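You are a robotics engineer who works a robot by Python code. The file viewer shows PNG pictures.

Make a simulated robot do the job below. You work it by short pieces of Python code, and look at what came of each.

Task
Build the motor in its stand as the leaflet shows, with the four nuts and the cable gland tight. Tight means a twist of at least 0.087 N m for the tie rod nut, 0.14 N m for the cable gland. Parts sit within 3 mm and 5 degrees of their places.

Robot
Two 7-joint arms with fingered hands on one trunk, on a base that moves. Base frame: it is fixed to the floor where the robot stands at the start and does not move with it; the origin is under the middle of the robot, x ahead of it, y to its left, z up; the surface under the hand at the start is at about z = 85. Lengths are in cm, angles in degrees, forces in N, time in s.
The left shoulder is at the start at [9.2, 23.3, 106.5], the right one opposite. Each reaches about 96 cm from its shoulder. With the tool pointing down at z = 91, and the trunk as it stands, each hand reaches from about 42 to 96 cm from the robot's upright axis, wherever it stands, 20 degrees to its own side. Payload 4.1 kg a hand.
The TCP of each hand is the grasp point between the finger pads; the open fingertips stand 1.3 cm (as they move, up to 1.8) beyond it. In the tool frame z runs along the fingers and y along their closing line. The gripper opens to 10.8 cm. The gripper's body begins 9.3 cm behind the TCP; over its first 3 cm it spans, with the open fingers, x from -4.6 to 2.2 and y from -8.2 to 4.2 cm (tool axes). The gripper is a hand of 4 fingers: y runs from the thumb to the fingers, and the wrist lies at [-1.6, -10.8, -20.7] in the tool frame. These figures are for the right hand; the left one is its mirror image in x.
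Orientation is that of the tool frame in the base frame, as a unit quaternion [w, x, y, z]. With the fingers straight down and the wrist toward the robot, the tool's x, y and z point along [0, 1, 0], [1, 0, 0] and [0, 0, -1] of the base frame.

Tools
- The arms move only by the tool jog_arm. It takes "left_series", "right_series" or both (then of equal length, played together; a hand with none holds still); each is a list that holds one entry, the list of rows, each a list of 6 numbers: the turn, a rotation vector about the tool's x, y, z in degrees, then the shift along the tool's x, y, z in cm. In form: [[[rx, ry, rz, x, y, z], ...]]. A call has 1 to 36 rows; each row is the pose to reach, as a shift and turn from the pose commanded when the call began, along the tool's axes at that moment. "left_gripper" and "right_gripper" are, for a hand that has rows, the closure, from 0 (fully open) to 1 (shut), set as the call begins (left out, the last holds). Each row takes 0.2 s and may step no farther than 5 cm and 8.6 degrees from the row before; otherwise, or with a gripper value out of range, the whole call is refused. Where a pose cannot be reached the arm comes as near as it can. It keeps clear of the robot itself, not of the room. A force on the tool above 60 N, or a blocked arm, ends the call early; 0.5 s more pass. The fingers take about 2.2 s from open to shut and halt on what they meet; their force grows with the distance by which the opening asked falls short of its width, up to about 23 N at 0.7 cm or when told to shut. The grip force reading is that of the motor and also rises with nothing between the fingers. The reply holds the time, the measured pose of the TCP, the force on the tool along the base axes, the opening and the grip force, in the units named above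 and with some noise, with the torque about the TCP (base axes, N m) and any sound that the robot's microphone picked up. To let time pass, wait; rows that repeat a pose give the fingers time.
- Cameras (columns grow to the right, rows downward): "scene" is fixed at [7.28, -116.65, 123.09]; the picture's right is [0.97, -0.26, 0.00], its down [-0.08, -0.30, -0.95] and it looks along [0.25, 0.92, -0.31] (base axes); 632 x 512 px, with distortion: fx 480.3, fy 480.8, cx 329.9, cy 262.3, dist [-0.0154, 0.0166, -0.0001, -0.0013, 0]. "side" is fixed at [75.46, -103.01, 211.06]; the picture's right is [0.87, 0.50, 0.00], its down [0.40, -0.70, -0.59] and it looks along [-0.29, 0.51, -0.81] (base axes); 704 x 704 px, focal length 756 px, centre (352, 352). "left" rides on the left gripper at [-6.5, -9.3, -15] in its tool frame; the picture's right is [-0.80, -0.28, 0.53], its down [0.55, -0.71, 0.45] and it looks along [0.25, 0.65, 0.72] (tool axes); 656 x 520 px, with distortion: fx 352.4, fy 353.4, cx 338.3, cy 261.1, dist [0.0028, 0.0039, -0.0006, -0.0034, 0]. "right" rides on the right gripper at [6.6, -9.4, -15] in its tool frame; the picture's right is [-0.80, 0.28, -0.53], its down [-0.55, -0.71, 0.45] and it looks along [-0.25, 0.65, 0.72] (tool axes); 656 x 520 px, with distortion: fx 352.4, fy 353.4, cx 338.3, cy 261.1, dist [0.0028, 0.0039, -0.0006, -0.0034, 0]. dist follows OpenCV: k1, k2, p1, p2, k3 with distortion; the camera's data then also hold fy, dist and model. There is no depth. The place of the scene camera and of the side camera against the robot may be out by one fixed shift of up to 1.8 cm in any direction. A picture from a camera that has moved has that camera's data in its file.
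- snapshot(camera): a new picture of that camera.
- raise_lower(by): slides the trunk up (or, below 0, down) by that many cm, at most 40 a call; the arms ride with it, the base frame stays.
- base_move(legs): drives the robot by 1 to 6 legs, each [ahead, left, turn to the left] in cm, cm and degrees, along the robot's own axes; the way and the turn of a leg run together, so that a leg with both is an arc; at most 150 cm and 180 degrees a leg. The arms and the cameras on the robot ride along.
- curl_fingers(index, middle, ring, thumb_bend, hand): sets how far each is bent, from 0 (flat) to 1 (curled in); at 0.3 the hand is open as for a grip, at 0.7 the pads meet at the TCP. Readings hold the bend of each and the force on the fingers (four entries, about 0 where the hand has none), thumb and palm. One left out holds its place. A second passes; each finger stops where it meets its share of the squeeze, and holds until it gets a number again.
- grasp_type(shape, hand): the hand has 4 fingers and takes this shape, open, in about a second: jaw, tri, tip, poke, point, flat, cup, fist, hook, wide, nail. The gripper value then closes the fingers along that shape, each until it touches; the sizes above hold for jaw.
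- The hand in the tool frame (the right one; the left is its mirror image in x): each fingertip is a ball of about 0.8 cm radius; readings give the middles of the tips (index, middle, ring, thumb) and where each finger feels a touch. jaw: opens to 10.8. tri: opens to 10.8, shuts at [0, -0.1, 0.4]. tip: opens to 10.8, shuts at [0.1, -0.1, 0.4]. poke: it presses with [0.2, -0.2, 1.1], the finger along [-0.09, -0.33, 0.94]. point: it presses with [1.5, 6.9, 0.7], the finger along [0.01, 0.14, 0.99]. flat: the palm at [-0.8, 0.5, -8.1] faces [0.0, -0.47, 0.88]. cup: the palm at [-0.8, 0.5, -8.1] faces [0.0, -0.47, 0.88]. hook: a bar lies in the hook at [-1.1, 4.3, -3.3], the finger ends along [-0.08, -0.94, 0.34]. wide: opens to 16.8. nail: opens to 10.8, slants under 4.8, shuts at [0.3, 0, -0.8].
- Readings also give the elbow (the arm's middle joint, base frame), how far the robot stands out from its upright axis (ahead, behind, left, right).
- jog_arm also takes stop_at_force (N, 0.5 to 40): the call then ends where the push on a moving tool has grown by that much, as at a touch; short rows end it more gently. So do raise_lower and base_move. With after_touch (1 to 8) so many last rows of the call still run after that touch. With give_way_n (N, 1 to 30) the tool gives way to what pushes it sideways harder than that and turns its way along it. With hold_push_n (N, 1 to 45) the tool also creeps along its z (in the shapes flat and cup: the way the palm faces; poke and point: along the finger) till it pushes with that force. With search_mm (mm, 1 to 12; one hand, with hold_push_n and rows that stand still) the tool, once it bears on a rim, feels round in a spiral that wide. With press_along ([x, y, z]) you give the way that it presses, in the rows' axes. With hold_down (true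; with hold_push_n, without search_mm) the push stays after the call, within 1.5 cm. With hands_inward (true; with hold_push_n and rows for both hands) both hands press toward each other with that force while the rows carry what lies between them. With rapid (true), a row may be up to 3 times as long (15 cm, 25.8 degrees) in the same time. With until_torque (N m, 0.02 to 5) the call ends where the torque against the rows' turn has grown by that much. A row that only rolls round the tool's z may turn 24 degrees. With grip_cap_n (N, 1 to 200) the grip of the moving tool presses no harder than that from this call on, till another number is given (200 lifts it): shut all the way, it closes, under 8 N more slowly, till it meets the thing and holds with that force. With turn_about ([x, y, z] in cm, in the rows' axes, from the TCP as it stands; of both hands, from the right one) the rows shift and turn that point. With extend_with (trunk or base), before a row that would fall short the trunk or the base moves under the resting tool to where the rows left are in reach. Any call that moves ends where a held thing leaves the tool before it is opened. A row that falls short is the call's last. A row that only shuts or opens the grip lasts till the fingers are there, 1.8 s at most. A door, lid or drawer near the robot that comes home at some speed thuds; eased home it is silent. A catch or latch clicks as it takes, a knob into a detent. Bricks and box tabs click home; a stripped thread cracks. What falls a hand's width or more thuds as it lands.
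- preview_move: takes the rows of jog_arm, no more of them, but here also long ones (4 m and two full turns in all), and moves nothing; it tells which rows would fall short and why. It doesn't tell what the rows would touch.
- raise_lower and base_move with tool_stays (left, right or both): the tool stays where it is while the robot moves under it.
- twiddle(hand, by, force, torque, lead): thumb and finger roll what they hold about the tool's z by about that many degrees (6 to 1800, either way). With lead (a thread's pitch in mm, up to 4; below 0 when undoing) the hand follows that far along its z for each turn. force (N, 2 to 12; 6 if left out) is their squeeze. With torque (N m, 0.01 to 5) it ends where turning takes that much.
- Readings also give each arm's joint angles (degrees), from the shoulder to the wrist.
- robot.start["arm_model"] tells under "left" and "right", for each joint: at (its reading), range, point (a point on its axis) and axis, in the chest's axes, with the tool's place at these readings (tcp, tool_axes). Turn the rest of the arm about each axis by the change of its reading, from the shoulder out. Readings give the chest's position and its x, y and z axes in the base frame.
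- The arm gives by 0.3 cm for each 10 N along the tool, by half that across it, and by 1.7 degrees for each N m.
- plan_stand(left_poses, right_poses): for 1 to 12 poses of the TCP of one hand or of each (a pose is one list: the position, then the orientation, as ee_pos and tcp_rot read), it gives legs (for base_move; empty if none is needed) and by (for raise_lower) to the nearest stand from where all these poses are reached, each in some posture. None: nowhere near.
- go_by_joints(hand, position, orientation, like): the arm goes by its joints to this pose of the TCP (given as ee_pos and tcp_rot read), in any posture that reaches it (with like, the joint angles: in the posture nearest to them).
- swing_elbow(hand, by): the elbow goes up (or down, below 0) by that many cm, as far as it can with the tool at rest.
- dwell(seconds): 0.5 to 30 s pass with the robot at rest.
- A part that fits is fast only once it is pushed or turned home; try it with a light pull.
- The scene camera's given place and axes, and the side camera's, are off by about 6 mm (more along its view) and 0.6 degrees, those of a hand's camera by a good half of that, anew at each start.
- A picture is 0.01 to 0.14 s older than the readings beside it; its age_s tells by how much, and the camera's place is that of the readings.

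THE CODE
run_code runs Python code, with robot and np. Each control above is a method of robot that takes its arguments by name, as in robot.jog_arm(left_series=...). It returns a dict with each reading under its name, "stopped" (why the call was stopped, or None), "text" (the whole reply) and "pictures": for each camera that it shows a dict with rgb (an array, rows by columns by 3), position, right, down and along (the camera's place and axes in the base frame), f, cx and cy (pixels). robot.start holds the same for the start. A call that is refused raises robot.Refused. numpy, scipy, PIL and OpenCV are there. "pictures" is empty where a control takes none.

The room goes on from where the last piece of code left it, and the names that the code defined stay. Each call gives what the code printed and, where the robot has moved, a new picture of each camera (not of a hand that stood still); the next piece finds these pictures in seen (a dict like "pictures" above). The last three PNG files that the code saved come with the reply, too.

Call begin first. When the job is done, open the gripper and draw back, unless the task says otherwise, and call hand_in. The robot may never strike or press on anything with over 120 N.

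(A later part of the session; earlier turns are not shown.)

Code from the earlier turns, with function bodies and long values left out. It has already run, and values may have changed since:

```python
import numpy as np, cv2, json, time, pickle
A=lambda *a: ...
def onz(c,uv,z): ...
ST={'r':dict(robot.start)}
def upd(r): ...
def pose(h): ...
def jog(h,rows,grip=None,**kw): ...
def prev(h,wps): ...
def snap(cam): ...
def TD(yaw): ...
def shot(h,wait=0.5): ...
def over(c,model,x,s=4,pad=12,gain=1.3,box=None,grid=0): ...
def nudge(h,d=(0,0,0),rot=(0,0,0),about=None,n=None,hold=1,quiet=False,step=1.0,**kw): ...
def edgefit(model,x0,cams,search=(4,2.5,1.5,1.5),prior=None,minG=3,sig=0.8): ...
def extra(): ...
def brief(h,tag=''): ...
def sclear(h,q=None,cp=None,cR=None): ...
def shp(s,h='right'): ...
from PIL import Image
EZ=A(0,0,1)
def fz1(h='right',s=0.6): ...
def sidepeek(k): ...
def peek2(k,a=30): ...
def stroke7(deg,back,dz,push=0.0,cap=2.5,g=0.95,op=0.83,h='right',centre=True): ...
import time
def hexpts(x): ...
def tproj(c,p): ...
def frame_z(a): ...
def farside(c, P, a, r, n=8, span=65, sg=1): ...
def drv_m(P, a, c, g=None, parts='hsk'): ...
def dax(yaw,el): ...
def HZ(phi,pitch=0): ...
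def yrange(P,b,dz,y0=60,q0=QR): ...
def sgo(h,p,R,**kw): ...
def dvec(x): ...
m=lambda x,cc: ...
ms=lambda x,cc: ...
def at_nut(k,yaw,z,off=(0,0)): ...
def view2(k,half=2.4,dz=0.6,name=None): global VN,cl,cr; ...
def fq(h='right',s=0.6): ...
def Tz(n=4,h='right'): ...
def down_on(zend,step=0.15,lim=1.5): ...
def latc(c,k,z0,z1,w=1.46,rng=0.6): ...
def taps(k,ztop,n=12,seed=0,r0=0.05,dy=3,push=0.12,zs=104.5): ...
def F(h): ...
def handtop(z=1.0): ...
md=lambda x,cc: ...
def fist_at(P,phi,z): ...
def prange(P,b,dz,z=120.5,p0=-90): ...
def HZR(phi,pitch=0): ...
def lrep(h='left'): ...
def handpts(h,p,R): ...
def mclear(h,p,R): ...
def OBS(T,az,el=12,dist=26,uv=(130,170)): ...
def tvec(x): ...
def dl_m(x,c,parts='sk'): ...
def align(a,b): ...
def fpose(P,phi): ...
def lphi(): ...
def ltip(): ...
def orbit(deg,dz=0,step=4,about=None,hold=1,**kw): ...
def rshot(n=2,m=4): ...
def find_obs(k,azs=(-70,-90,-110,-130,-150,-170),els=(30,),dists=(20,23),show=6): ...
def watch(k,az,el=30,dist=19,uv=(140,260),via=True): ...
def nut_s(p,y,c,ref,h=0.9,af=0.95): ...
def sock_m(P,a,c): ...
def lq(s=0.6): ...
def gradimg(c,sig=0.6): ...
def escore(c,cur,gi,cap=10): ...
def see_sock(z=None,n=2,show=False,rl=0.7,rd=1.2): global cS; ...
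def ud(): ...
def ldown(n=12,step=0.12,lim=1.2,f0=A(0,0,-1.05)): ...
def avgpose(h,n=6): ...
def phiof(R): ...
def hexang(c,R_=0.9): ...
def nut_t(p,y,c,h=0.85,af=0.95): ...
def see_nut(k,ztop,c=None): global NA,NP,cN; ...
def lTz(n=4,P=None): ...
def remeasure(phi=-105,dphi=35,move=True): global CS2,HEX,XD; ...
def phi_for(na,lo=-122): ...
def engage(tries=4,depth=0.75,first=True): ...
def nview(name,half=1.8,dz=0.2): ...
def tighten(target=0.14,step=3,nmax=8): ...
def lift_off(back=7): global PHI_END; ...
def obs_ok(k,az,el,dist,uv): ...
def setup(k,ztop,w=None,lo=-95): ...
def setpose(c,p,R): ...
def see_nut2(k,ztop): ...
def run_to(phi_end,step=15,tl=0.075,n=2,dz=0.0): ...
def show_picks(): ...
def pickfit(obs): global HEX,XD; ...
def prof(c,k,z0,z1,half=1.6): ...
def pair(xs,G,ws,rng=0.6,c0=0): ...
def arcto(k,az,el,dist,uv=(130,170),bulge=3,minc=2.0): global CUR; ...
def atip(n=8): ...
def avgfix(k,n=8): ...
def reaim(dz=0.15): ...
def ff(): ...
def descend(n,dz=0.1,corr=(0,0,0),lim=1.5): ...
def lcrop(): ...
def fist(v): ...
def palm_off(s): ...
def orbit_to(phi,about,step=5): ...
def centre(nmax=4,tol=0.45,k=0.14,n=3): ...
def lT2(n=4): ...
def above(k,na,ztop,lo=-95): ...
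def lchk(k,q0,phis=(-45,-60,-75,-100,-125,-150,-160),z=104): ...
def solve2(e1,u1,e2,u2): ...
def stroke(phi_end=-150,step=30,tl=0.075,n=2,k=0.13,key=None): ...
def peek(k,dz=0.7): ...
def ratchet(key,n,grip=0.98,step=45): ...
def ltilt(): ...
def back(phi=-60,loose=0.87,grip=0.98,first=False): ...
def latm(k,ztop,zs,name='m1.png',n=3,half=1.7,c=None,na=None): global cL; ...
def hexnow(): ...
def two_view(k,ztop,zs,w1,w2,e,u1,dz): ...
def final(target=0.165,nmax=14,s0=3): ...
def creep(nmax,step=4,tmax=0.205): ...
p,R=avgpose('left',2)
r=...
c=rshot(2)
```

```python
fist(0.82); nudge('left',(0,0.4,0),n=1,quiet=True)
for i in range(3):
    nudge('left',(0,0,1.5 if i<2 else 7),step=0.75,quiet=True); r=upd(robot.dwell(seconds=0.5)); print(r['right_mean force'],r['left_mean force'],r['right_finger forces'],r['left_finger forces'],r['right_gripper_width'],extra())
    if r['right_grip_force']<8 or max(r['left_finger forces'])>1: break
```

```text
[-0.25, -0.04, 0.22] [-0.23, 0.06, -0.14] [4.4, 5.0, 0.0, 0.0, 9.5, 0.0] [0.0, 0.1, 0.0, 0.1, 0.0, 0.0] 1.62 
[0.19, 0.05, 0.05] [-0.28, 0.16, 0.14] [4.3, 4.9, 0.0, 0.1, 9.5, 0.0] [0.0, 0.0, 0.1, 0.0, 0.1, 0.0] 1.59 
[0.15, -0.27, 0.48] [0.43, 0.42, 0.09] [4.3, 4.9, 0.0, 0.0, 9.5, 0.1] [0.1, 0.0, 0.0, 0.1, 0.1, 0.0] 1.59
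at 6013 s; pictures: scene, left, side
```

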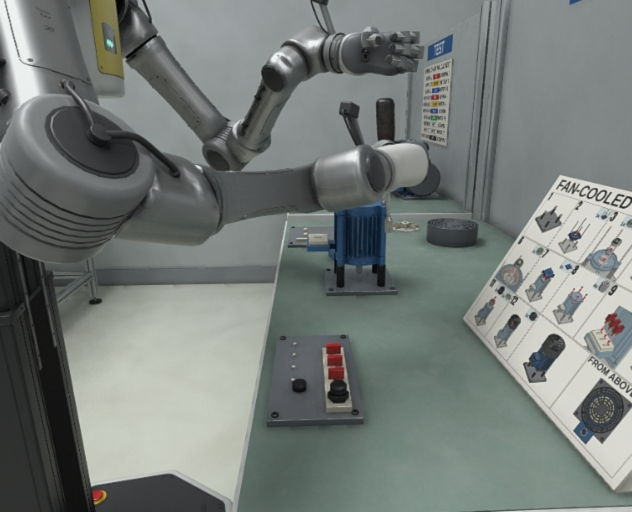

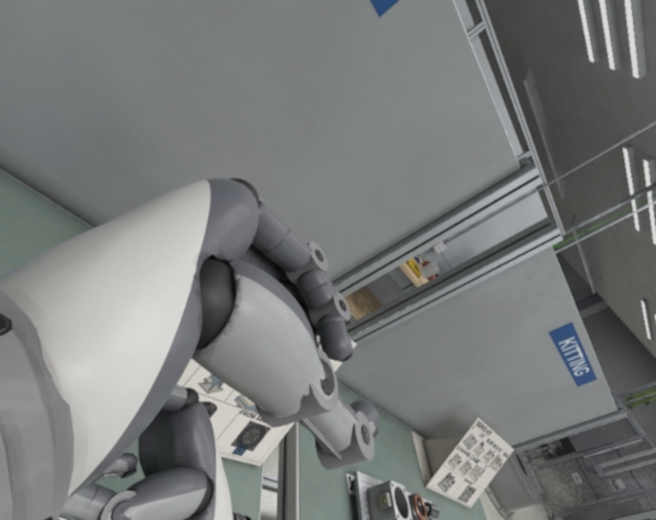

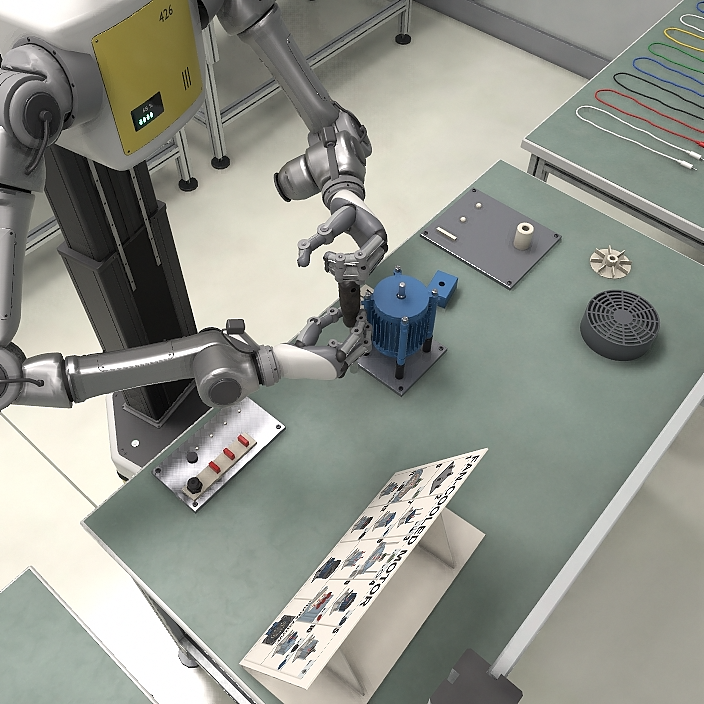

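```python
p,R=pose('left'); sgo('left',A(30,-20,137),R,step=3,quiet=True); sgo('left',A(22,15,135),HZ(-30),step=3,astep=6,quiet=True); print(ST['r']['left_joint angles'],ST['r']['left_elbow'])
print(prev('right',[(A(40,-36,117),HZR(85)),(A(42,-34,114),TD(85.5))])[:200])
r=sgo('right',A(40,-36,117),HZR(85),step=1.5,quiet=True); r=sgo('right',A(42,-34,114),TD(85.5),step=1.5,astep=3.5,quiet=True); brief('right'); print(r['right_joint angles'],r['right_fingertips'],r.get('right_touch'))
```

```text
left hand would fall short: row 1, 2, 3 (row 1: joint 4, 7 at its end (1 is at the shoulder); short by 6.7 cm and 12.0 degrees; another posture of the arm reaches the last pose; with extend_with the robot looks for a place from which the rows are in reach)
left fingertips at the last pose, as now be
Traceback (most recent call last):
  File "code650", line 1, in <module>
    p,R=pose('left'); sgo('left',A(30,-20,137),R,step=3,quiet=True); sgo('left',A(22,15,135),HZ(-30),step=3,astep=6,quiet=True); print(ST['r']['left_joint angles'],ST['r']['left_elbow'])
                                                                     ~~~^^^^^^^^^^^^^^^^^^^^^^^^^^^^^^^^^^^^^^^^^^^^^^^^^^^^^^^
  File "code493", line 3, in sgo
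    if 'every row is in reach' not in t: print(t[:300]); raise Short('preview')
                                                         ^^^^^^^^^^^^^^^^^^^^^^
Short: preview
at 6016 s; pictures: scene, left, side
```

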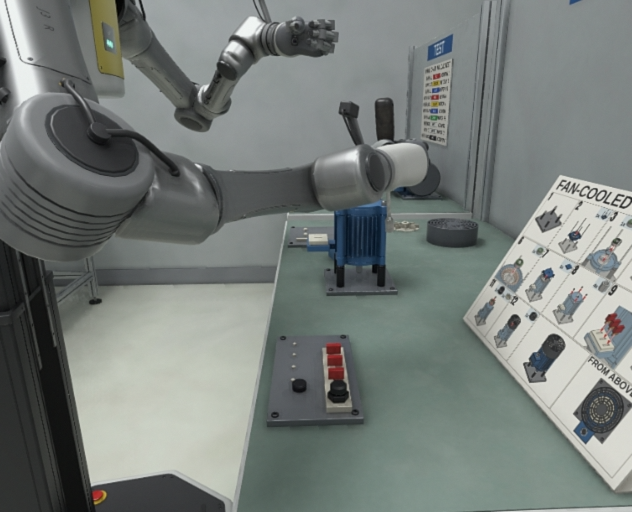

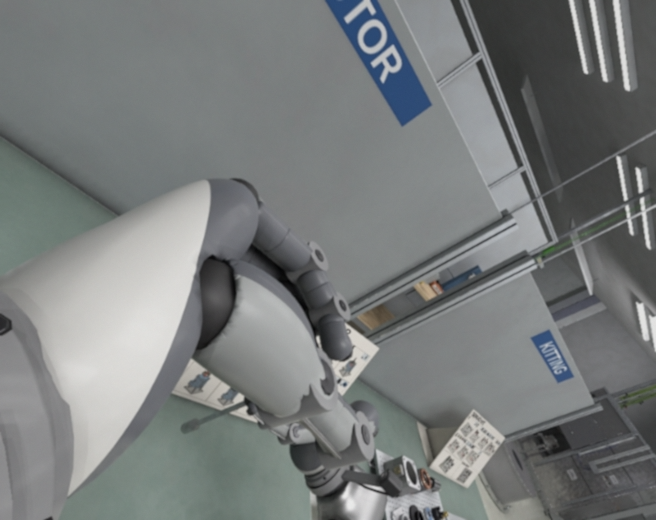

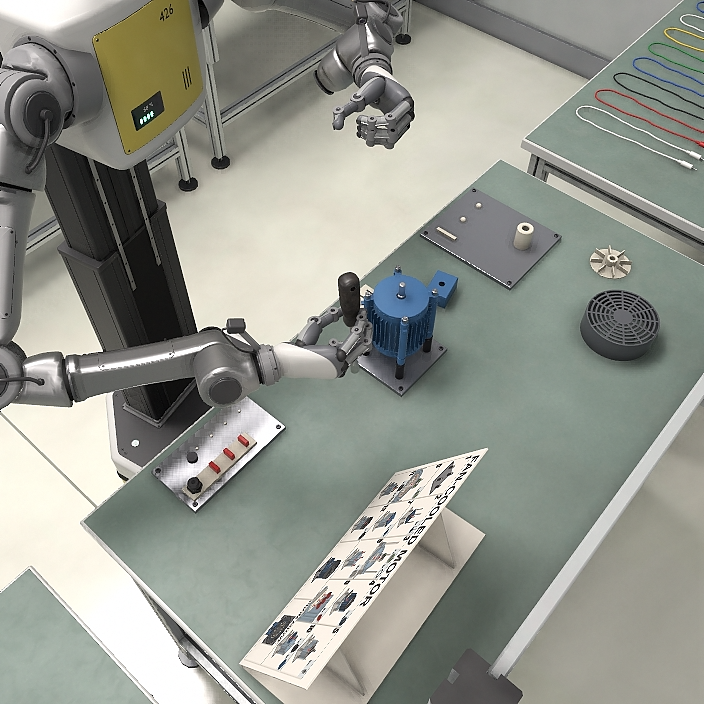

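```python
sgo('left',A(42,0,137),HZ(-75),step=3,astep=6,quiet=True); sgo('left',A(42,28,137),HZ(-35),step=3,astep=6,quiet=True); print(ST['r']['left_joint angles'],ST['r']['left_elbow'])
print(prev('right',[(A(40,-36,117),HZR(85)),(A(42,-34,114),TD(85.5))])[:200])
r=sgo('right',A(40,-36,117),HZR(85),step=1.5,quiet=True); r=sgo('right',A(42,-34,114),TD(85.5),step=1.5,astep=3.5,quiet=True); brief('right'); print(r['right_joint angles'],r['right_fingertips'],r.get('right_touch'))
```

```text
[-7.3, 57.4, 10.6, 118.4, 11.1, -25.3, 138.0] [-12.82, 33.35, 122.8]
every row is in reach
right fingertips at the last pose, as now bent (base frame): [[41.1, -33.1, 113.6], [43.0, -33.1, 113.7], [44.6, -34.8, 121.2], [41.9, -36.2, 113.8]]
[r] t=6031 p=[ 42.08 -33.87 114.22] yaw=85.5 tilt=0.3 F=[ 0.  -0.1 -1.5] T=[ 0.02  0.07 -0.01] w=1.4 g=12.1 ff=[1.1, 6.8, 0.0, 0.0, 7.3, 0.0]  
[88.7, 54.4, -111.2, 87.8, -32.2, 34.3, 105.3] [[0.94, 0.72, 0.42], [-0.89, 1.18, 0.37], [-2.73, -0.38, -7.06], [-0.04, -1.78, 0.14]] [[0.82, 0.79, -0.68], [-0.91, 0.8, 0.21], None, [-0.12, -1.51, -0.29]]
at 6031 s; pictures: scene, right, left, side
```

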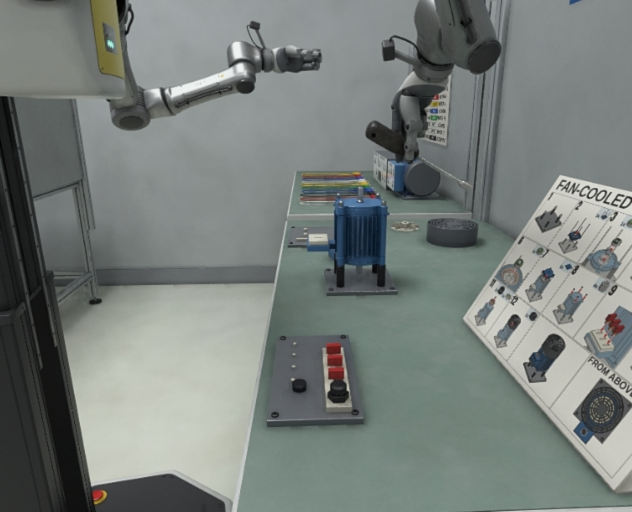

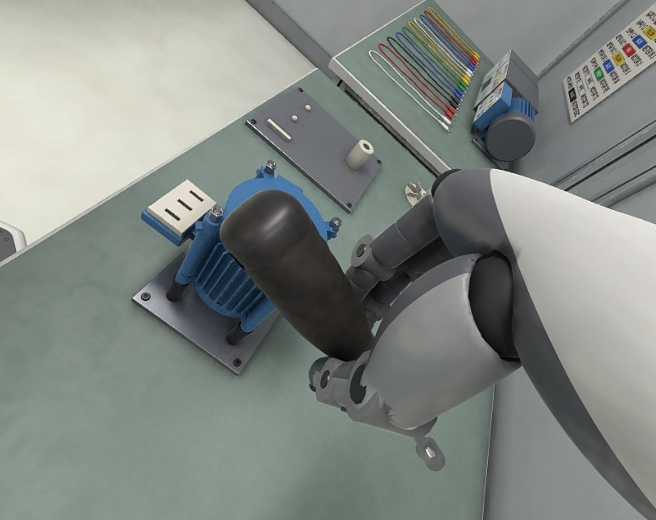

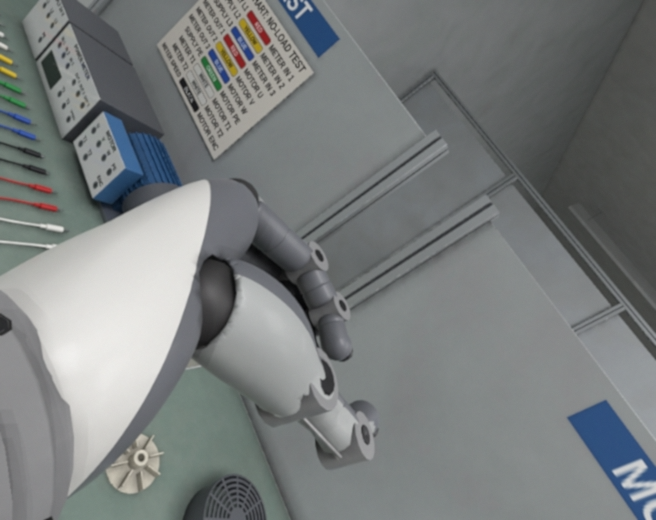

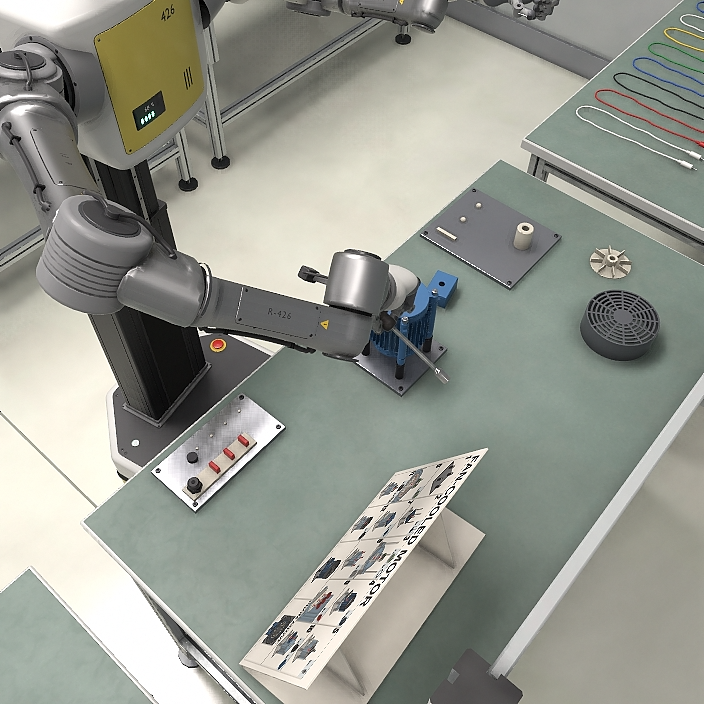

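```python
r=sgo('right',A(41,-37,96),TD(85.5),step=1.5,quiet=True); brief('right'); print(sclear('right'))
if r['right_grip_force']>6:
    r=sgo('right',A(40.8,-37,93.3),TD(85.5),step=0.6,quiet=True); brief('right')
    r=sgo('right',A(39.8,-37,90),TD(85.5),step=0.4,quiet=True,stop_at_force=5,ok=True); brief('right'); print(r['right_fingertips'],r.get('right_touch'))
```

```text
[r] t=6034 p=[ 40.93 -36.97  95.94] yaw=85.5 tilt=0.3 F=[-0.2 -0.4 -1.6] T=[0.   0.02 0.01] w=0.0 g=12.7 ff=[1.7, 0.1, 0.1, 0.0, 2.7, 0.5]  
{'rotor': 65.5, 'rods': 17.3, 'leaf': 17.0, 'lid': 42.6, 'bench': 23.0}
[r] t=6036 p=[ 40.75 -37.06  93.23] yaw=85.5 tilt=0.4 F=[-0.8  0.7 -0.4] T=[-0.04  0.    0.  ] w=0.0 g=11.8 ff=[0.9, 0.0, 0.0, 0.0, 0.8, 0.1]  
[r] t=6038 p=[ 39.73 -36.85  90.11] yaw=85.5 tilt=0.7 F=[-2.3  1.2  3.4] T=[-0.06 -0.34  0.02] w=0.0 g=12.0 ff=[2.8, 0.0, 7.9, 0.0, 6.0, 0.0]  
[[0.94, 0.12, 0.46], [-0.89, -0.09, 0.24], [-2.76, -0.43, -7.13], [0.09, -0.7, 0.18]] [[1.03, 1.1, -4.64], None, [-2.47, -0.35, -4.43], [0.05, -1.98, -4.4]]
at 6038 s; pictures: scene, right, side
```

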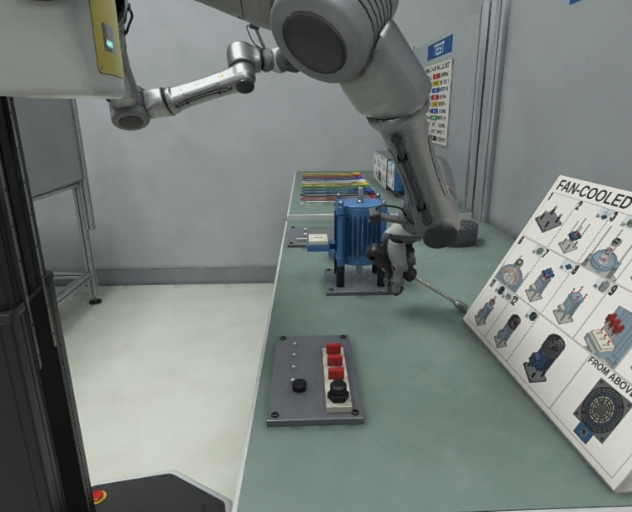

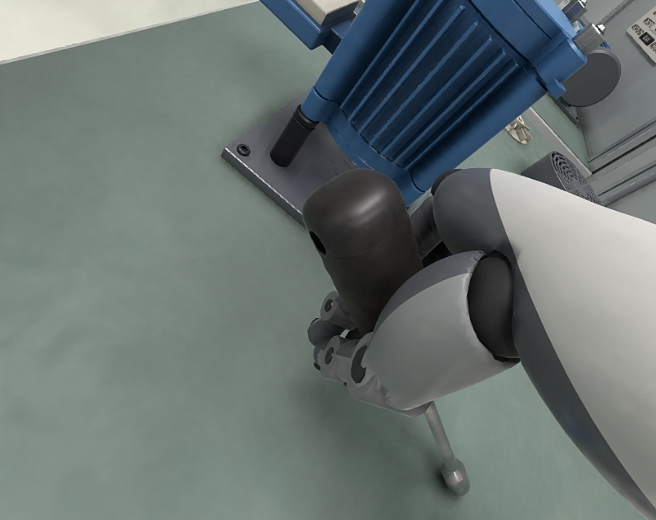

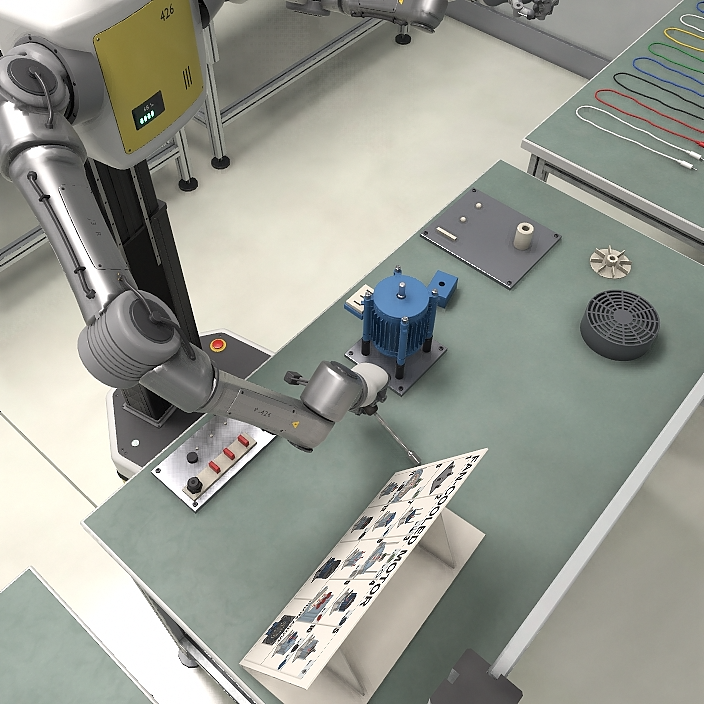

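```python
c=shot('right'); T=onz(c,(458,482),85.9); print(T.round(2))
nudge('right',(0,0,0.1),n=1,quiet=True)
v=pose('right')[0]-T; v[2]=0; L=np.linalg.norm(v); ax=np.cross(EZ,v/L)   # turning about ax lowers the hand
for i in range(5):
    r=nudge('right',(0,0,0),ax*2.8,about=T,n=3,quiet=True); f=fz1('right'); p,R=pose('right'); tips=p+A(ST['r']['right_fingertips'])@R.T; print(tips[:,2].round(2))
    if tips[:,2].min()<86.5 or f[2]>6: break
```

```text
[ 53.11 -39.65  85.9 ]
   p [ 39.6  -36.78  89.57] F [-0.58  0.14  1.72] ff [2.8, 5.8] w 0.0 tips [0.94, 0.12, 0.46] [0.09, -0.7, 0.18] 
[89.06 89.38 96.84 89.4 ]
   p [ 39.44 -36.83  88.87] F [-0.33 -0.01  1.14] ff [7.9, 7.5] w 0.0 tips [1.1, 0.14, 0.47] [0.09, -0.7, 0.18] 
[88.28 88.73 96.26 88.7 ]
   p [ 39.33 -36.89  88.2 ] F [-0.73  0.57  0.78] ff [3.9, 6.6] w 0.0 tips [1.02, -0.05, 0.39] [0.09, -0.7, 0.18] 
[87.66 88.1  95.68 88.02]
   p [ 39.35 -36.85  87.57] F [-1.07  0.74  0.71] ff [1.0, 4.0] w 0.0 tips [0.96, 0.12, 0.41] [0.12, -0.71, 0.21] 
[86.98 87.57 95.11 87.36]
   p [ 39.21 -36.72  86.73] F [-0.63  0.32  0.67] ff [1.4, 3.7] w 0.0 tips [0.96, 0.12, 0.41] [0.12, -0.71, 0.21] 
[86.09 86.78 94.33 86.53]
at 6049 s; pictures: scene, right, side
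```

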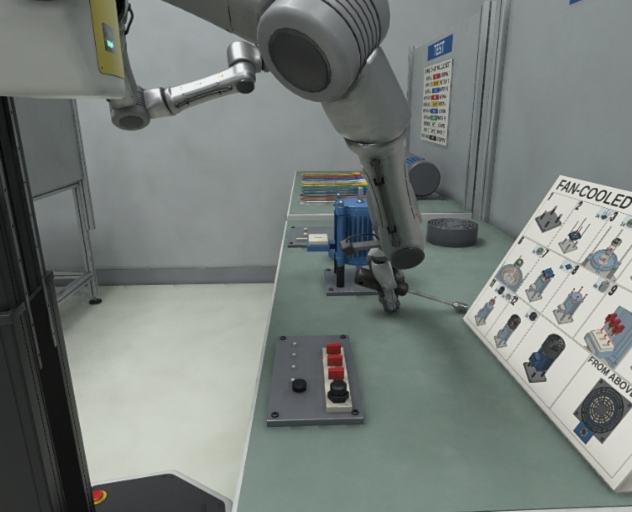

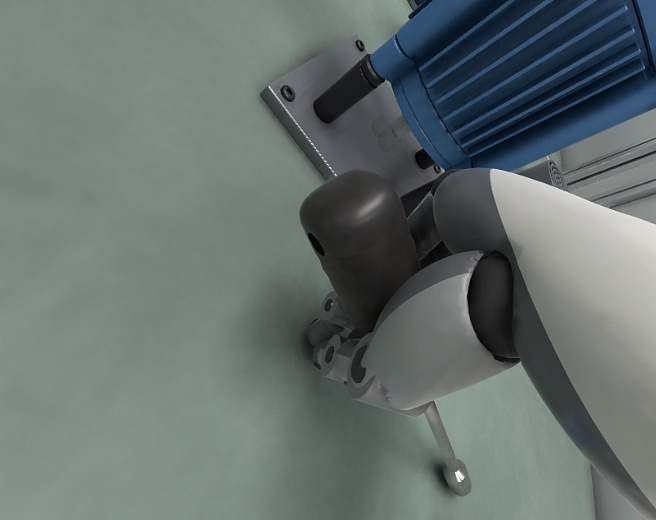

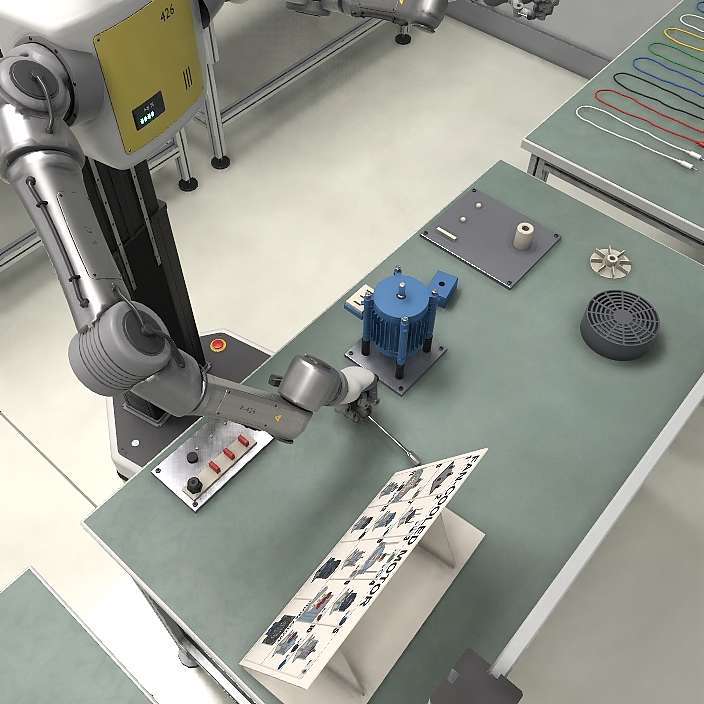

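```python
nudge('right',(0,0,0.15),n=1,quiet=True)
for g in (0.95,0.9,0.85,0.8,0.75,0.7,0.64,0.56):
    r=jog('right',[[0]*6]*3,grip=g); print(g,r['right_gripper_width'],r['right_finger forces'],r['right_wrist_force'],extra())
```

```text
0.95 0.46 [1.4, 0.0, 0.0, 0.0, 1.3, 0.1] [-0.1, 0.1, -1.5] 
0.9 1.27 [2.0, 1.6, 0.0, 0.0, 3.5, 0.0] [-0.6, 0.8, 0.2] 
0.85 1.7 [0.1, 0.3, 0.0, 0.1, 0.2, 0.0] [0.4, 0.3, -0.6] 
0.8 2.3 [0.3, 0.2, 0.0, 0.0, 0.5, 0.0] [0.4, -0.1, -0.2] 
0.75 2.75 [0.0, 0.0, 0.1, 0.0, 0.2, 0.1] [0.0, -0.4, 0.8] 
0.7 3.19 [0.0, 0.1, 0.0, 0.0, 0.0, 0.0] [-0.1, 0.6, -0.2] 
0.64 3.79 [0.0, 0.0, 0.0, 0.1, 0.0, 0.0] [-0.4, 0.7, 0.2] 
0.56 4.51 [0.1, 0.0, 0.1, 0.1, 0.0, 0.1] [0.1, 0.1, -0.4]
at 6059 s; pictures: scene, right, side
```

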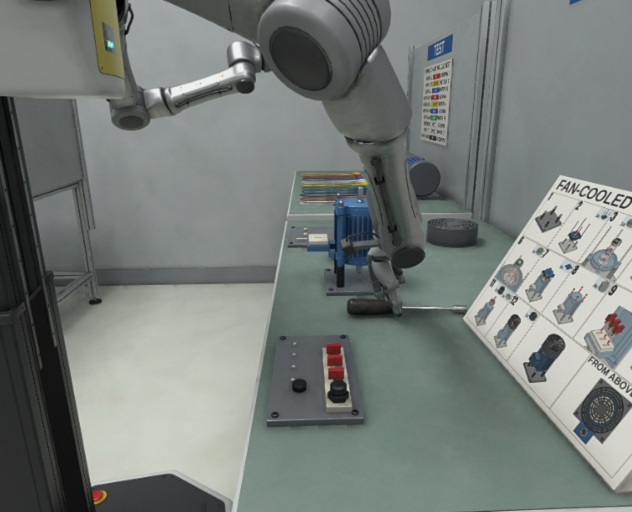

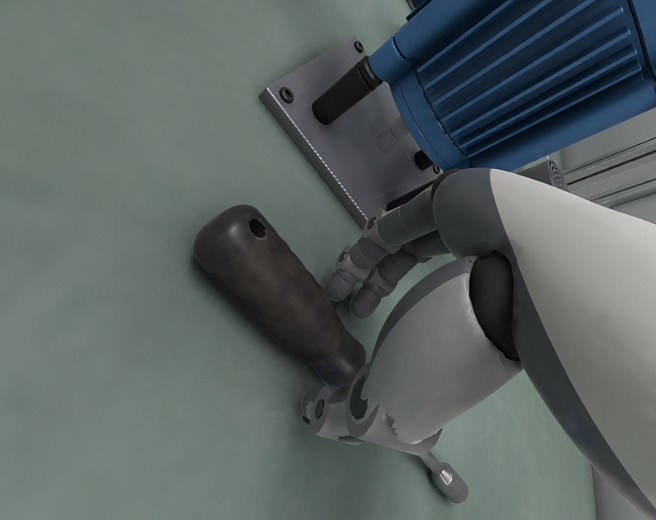

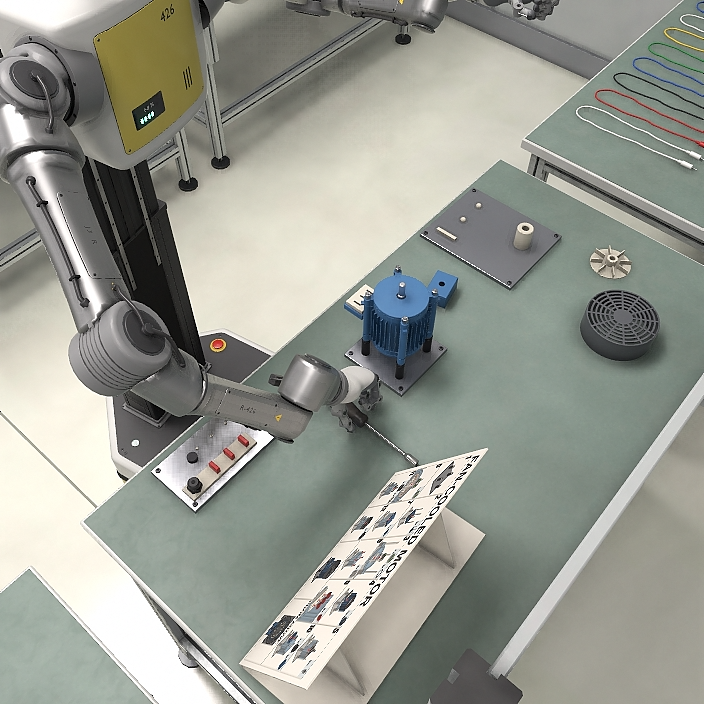

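```python
nudge('right',(0,-0.5,6),step=1,quiet=True); sgo('right',A(41,-40,96),TD(80),step=1.5,astep=4,quiet=True)
c=rshot(3); c=setpose(c,*avgpose('right',2))
def dlie(x,cc):
    a=A(np.cos(np.radians(x[2])),np.sin(np.radians(x[2])),0.036); a/=np.linalg.norm(a); return drv_m(A(x[0],x[1],85.88),a,cc)
x0=A(53.2,-40.6,166.); xx,inf=edgefit(dlie,x0,[c],search=(12,8,4,2),prior=[2,2,10]); print(xx.round(2),inf)
over(c,dlie,xx,2,pad=20).save('m2.png'); time.sleep(0.3)
```

```text
[ 53.28 -40.61 165.83] used 49/77 med 0.69px in 0.45
at 6063 s; pictures: scene, right, side, m2.png
```

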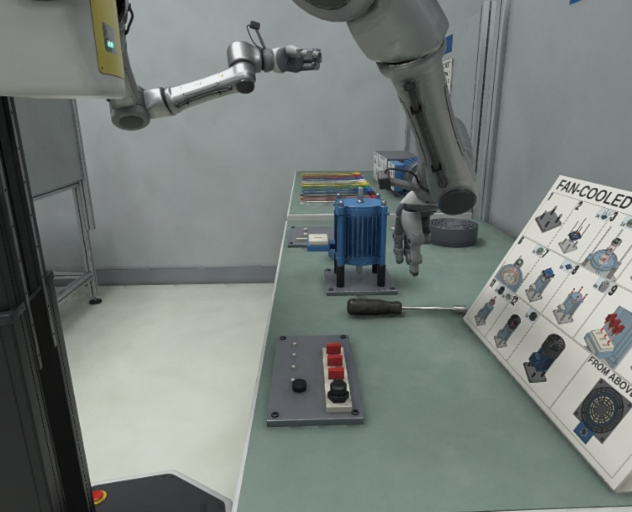

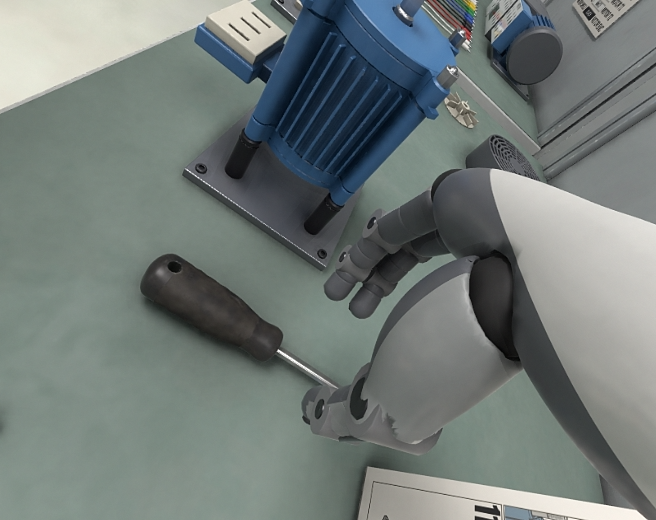

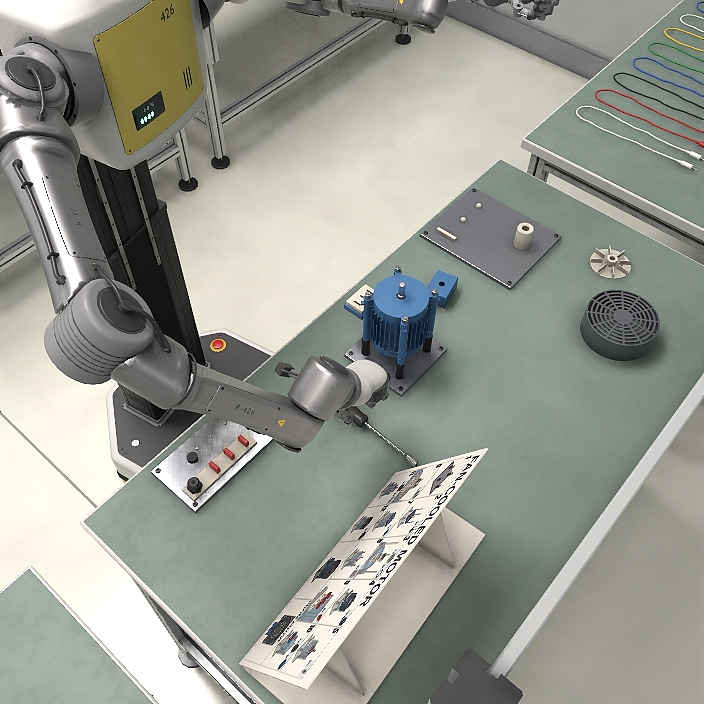

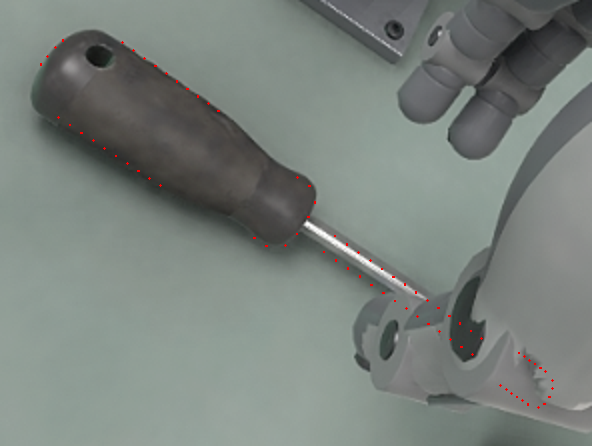

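```python
yw=166.2; a=A(np.cos(np.radians(yw)),np.sin(np.radians(yw)),0); N=A(53.28,-40.55,0)+a*14.15; R=TD(yw-90); N=N+R[:,1]*0.15
sgo('right',A(N[0],N[1],90),R,step=1.5,quiet=True); sgo('right',A(N[0],N[1],86.7),R,step=0.5,quiet=True,stop_at_force=3); brief('right')
r=jog('right',[[0]*6]*10,grip=1.0,grip_cap_n=12); r=upd(robot.dwell(seconds=1)); brief('right'); print(r['right_fingertips'],r.get('right_touch'))
nudge('right',(0,0,2),step=0.4,quiet=True); r=upd(robot.dwell(seconds=2)); brief('right'); print(r['right_fingertips'],r.get('right_touch'))
```

```text
[r] t=6067 p=[ 39.63 -37.09  86.65] yaw=76.2 tilt=0.5 F=[-0.6 -0.8 -0.6] T=[0.03 0.   0.02] w=4.51 g=0.1 ff=[0.1, 0.1, 0.1, 0.0, 0.0, 0.0]  
[r] t=6071 p=[ 39.52 -37.09  86.65] yaw=76.1 tilt=0.4 F=[-0.5 -0.8  0.4] T=[-0.05 -0.01 -0.03] w=2.08 g=12.0 ff=[5.3, 5.5, 0.0, 0.0, 11.1, 0.0]  
[[0.96, 1.64, 0.38], [-0.98, 1.72, 0.35], [-2.71, -0.47, -7.11], [-0.11, -1.94, 0.35]] [[0.99, 0.93, 0.31], [-0.93, 1.21, 0.3], None, [-0.11, -1.52, 0.45]]
[r] t=6075 p=[ 39.6  -37.07  88.62] yaw=76.1 tilt=0.4 F=[-2.   0.2 -0.9] T=[ 0.01  0.04 -0.02] w=2.03 g=12.2 ff=[4.6, 6.1, 0.1, 0.0, 10.7, 0.0]  
[[1.02, 1.44, 0.41], [-0.86, 1.65, 0.38], [-2.71, -0.47, -7.11], [-0.11, -1.94, 0.35]] [[1.14, 1.04, 0.29], [-0.8, 1.26, 0.28], None, [-0.07, -1.52, 0.33]]
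at 6075 s; pictures: scene, right, side
```

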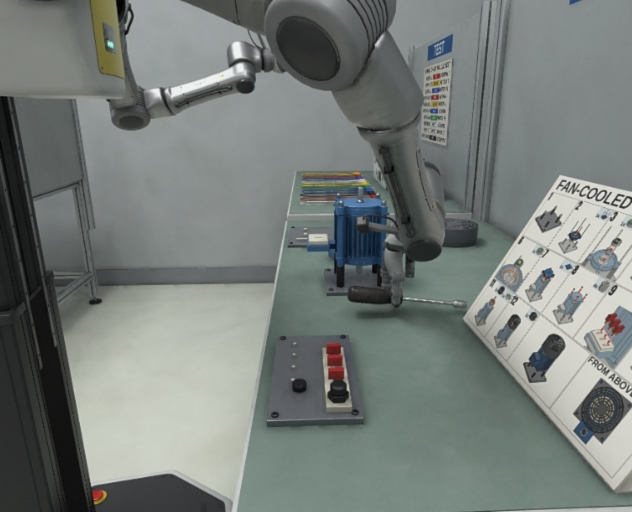

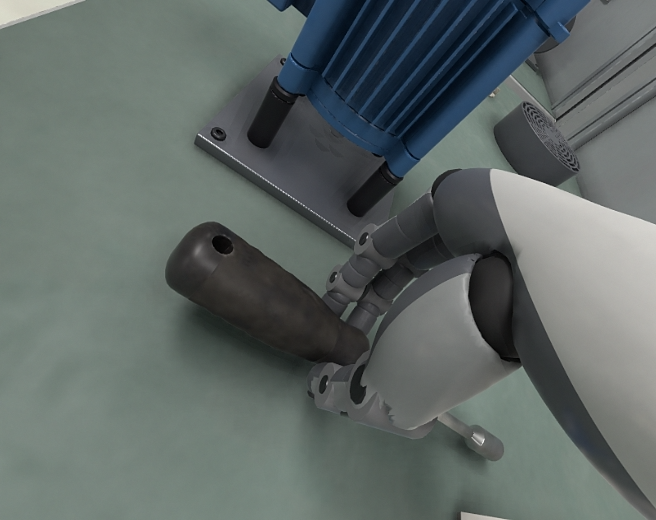

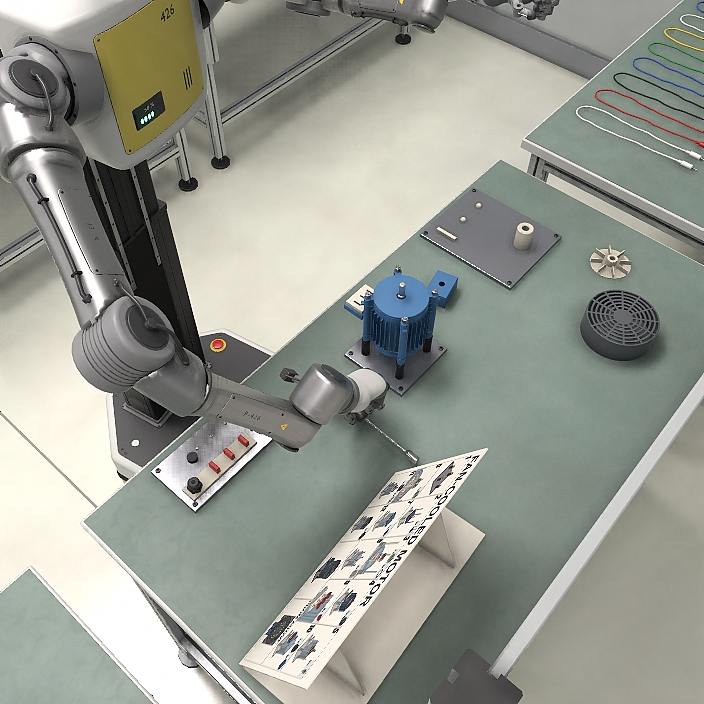

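```python
def rg(): r=ST['r']; print('   ',r['right_gripper_width'],r['right_finger forces'],r['right_joint angles']); return r['right_gripper_width']>1.6
sgo('right',A(40,-37,113),TD(80),step=1.5,quiet=True); ok=rg()
if ok: sgo('right',A(48,-5,113),TD(85.5),step=2,quiet=True); ok=rg()
if ok: sgo('right',A(48,3,100),TD(85.5),step=1.5,quiet=True); ok=rg(); print(sclear('right'))
```

```text
1.98 [4.0, 6.5, 0.0, 0.0, 10.4, 0.0] [88.8, 59.2, -115.0, 94.2, -32.1, 27.6, 106.8]
[r] t=6080 p=[ 40.7  -34.11 113.11] yaw=80.8 tilt=0.5 F=[-0.1 -0.4  0.3] T=[-0.01  0.02  0.03] w=0.52 g=0.0 ff=[0.0, 0.0, 0.0, 0.1, 0.2, 0.1] STOP:stopped in row 4 (right hand): the held thing left the tool heard: thud
q [89.9, 54.9, -115.1, 91.8, -31.2, 27.4, 108.6]
Traceback (most recent call last):
  File "code657", line 3, in <module>
    if ok: sgo('right',A(48,-5,113),TD(85.5),step=2,quiet=True); ok=rg()
           ~~~^^^^^^^^^^^^^^^^^^^^^^^^^^^^^^^^^^^^^^^^^^^^^^^^^
  File "code493", line 4, in sgo
    return go(h,A(p),R,**kw)
Short: move ended short
at 6080 s; pictures: scene, right, side
```

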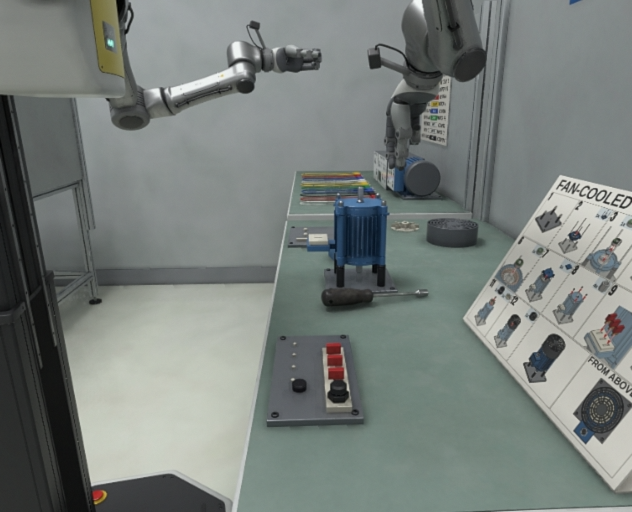

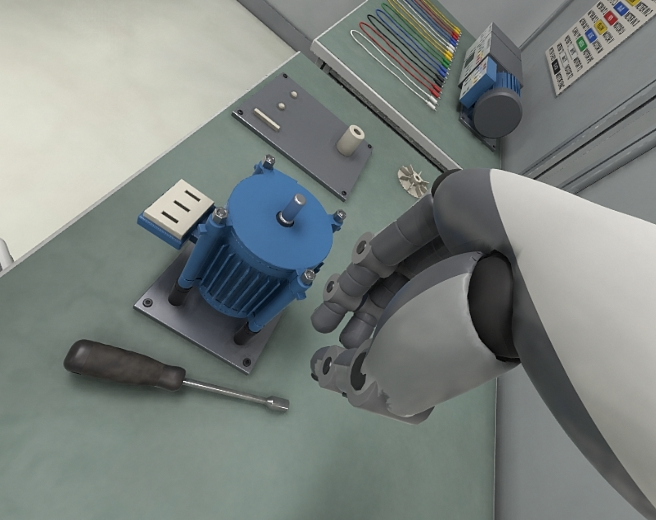

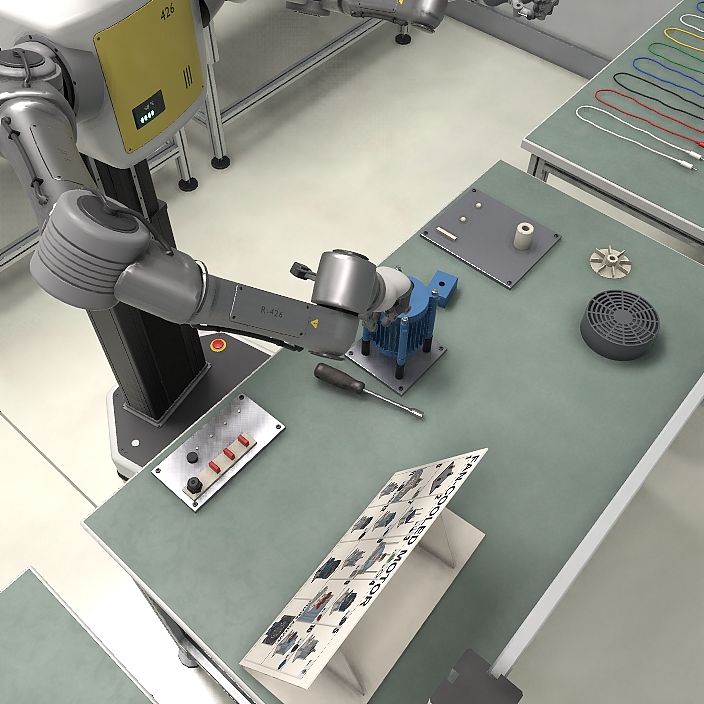

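```python
r=jog('right',[[0]*6]*2,grip=0.65)
c=rshot(3); c=setpose(c,*avgpose('right',2))
T=onz(c,(288,405),85.88); H=onz(c,(68,357),86.7); yw=np.degrees(np.arctan2(*(H-T)[[1,0]])); print(T,H,yw,np.linalg.norm(H-T))
xx,inf=edgefit(dlie,A(T[0],T[1],yw),[c],search=(6,4,2),prior=[2,2,10]); print(xx.round(2),inf)
over(c,dlie,xx,3,pad=20).save('m2.png'); time.sleep(0.3)
cs=snap('side'); print([onz(cs,u,86.1).round(1) for u in ((420,236),(473,187),(562,236),(512,288),(345,353),(403,392),(448,348))])
```

```text
[ 49.98 -30.21  85.88] [ 27.11 -32.3   86.7 ] -174.78061986395107 22.977444002812103
[  49.72  -30.24 -175.77] used 68/77 med 0.45px in 0.57
[array([27.1, 12.8, 86.1]), array([30.8, 34.1, 86.1]), array([55.6, 29.1, 86.1]), array([51.7,  8.6, 86.1]), array([ 28.9, -24.7,  86.1]), array([ 43.6, -27.2,  86.1]), array([ 46.6, -13. ,  86.1])]
at 6083 s; pictures: scene, right, side, m2.png
```

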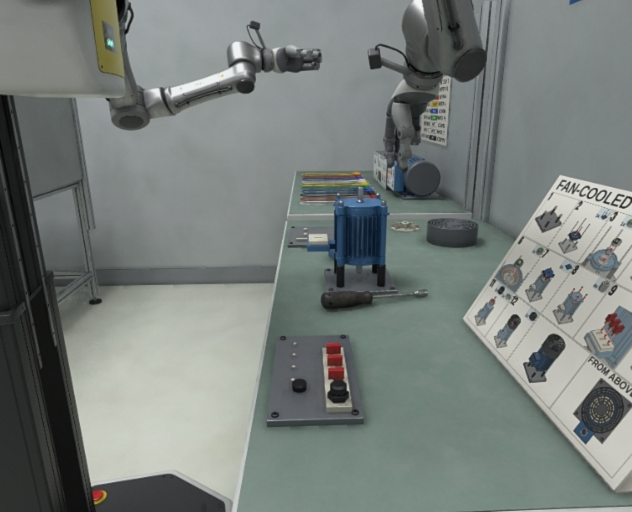

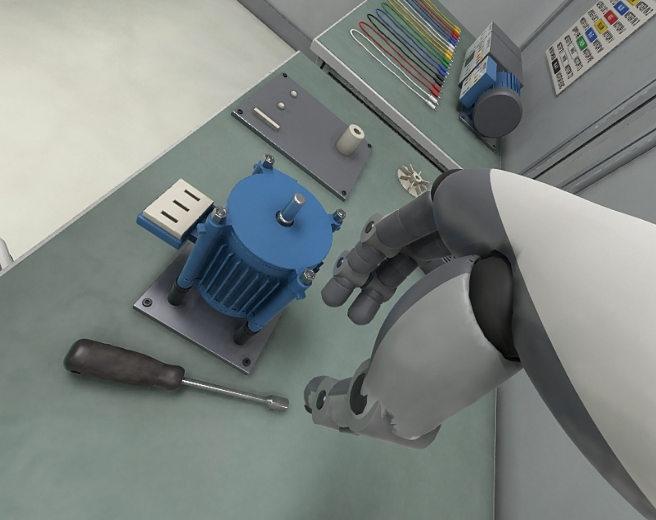

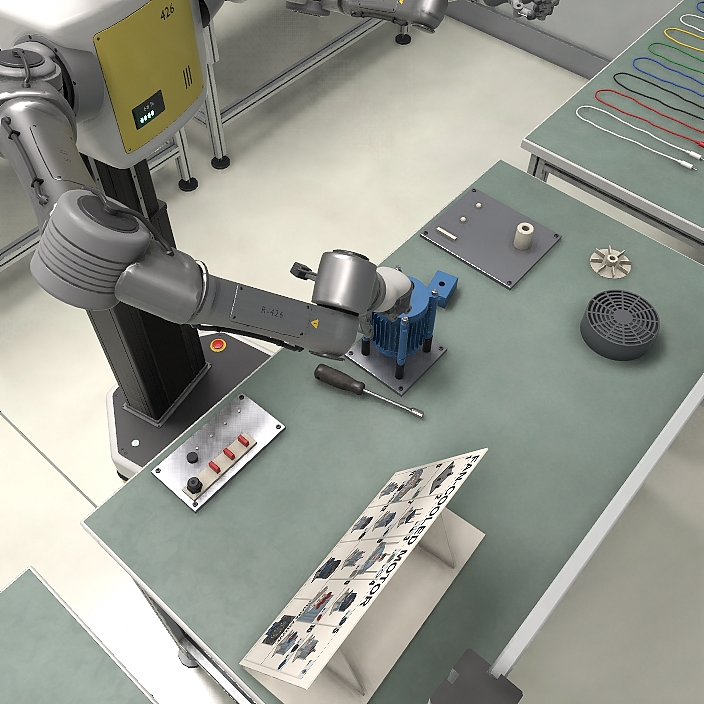

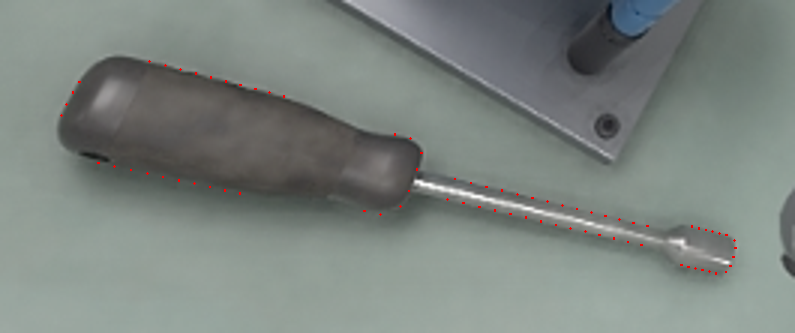

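```python
shp('tip'); r=jog('right',[[0]*6]*5,grip=0.68,grip_cap_n=5)
yw=184.2; a=A(np.cos(np.radians(yw)),np.sin(np.radians(yw)),0); N=A(49.72,-30.24,0)+a*1.2; R=TD(yw-90)
print(mclear('right',A(N[0],N[1],86.4),R))
sgo('right',A(N[0],N[1]-2,110),R,step=2,quiet=True); sgo('right',A(N[0],N[1],89),R,step=2,quiet=True); print(sclear('right'))
sgo('right',A(N[0],N[1],86.45),R,step=0.4,quiet=True,stop_at_force=3,ok=True); brief('right')
r=jog('right',[[0]*6]*8,grip=1.0,grip_cap_n=5); r=upd(robot.dwell(seconds=0.5)); brief('right'); print(r['right_fingertips'],r.get('right_touch'))
if r['right_gripper_width']>0.8:
    nudge('right',(0,0,0.3),n=1,quiet=True); r=nudge('right',(13,-1.5,0),step=0.8,quiet=True); brief('right')
```

```text
(2.1, 85.1, 107.1)
{'rotor': 56.3, 'rods': 11.3, 'leaf': 7.7, 'lid': 33.9, 'bench': 16.2}
[r] t=6094 p=[ 48.59 -30.36  86.37] yaw=94.4 tilt=0.3 F=[1.  0.4 0.2] T=[0.01 0.05 0.03] w=3.63 g=0.1 ff=[0.0, 0.0, 0.0, 0.0, 0.1, 0.0]  
[r] t=6097 p=[ 48.63 -30.36  86.42] yaw=94.2 tilt=0.3 F=[ 0.1 -0.5  1.3] T=[ 0.01  0.   -0.01] w=1.25 g=5.0 ff=[3.4, 0.0, 0.1, 0.0, 4.1, 0.0]  
[[0.11, 1.28, 0.45], [-0.83, -0.34, -6.1], [-2.71, -0.7, -6.89], [0.01, -1.22, 0.28]] [[0.09, 0.76, 0.68], None, None, [0.06, -0.6, 0.58]]
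[r] t=6099 p=[ 49.13 -30.48  86.95] yaw=94.2 tilt=0.3 F=[-0.5  1.8  1. ] T=[-0.02 -0.03 -0.01] w=1.25 g=6.0 ff=[2.9, 0.1, 0.0, 0.0, 1.4, 0.0]  right hand out of reach, approached as far as the arm can: row 2 (row 2: joint 3 at its end (1 is at the shoulder); short by 0.9 cm and 0.0 degrees)
at 6099 s; pictures: scene, right, side
```

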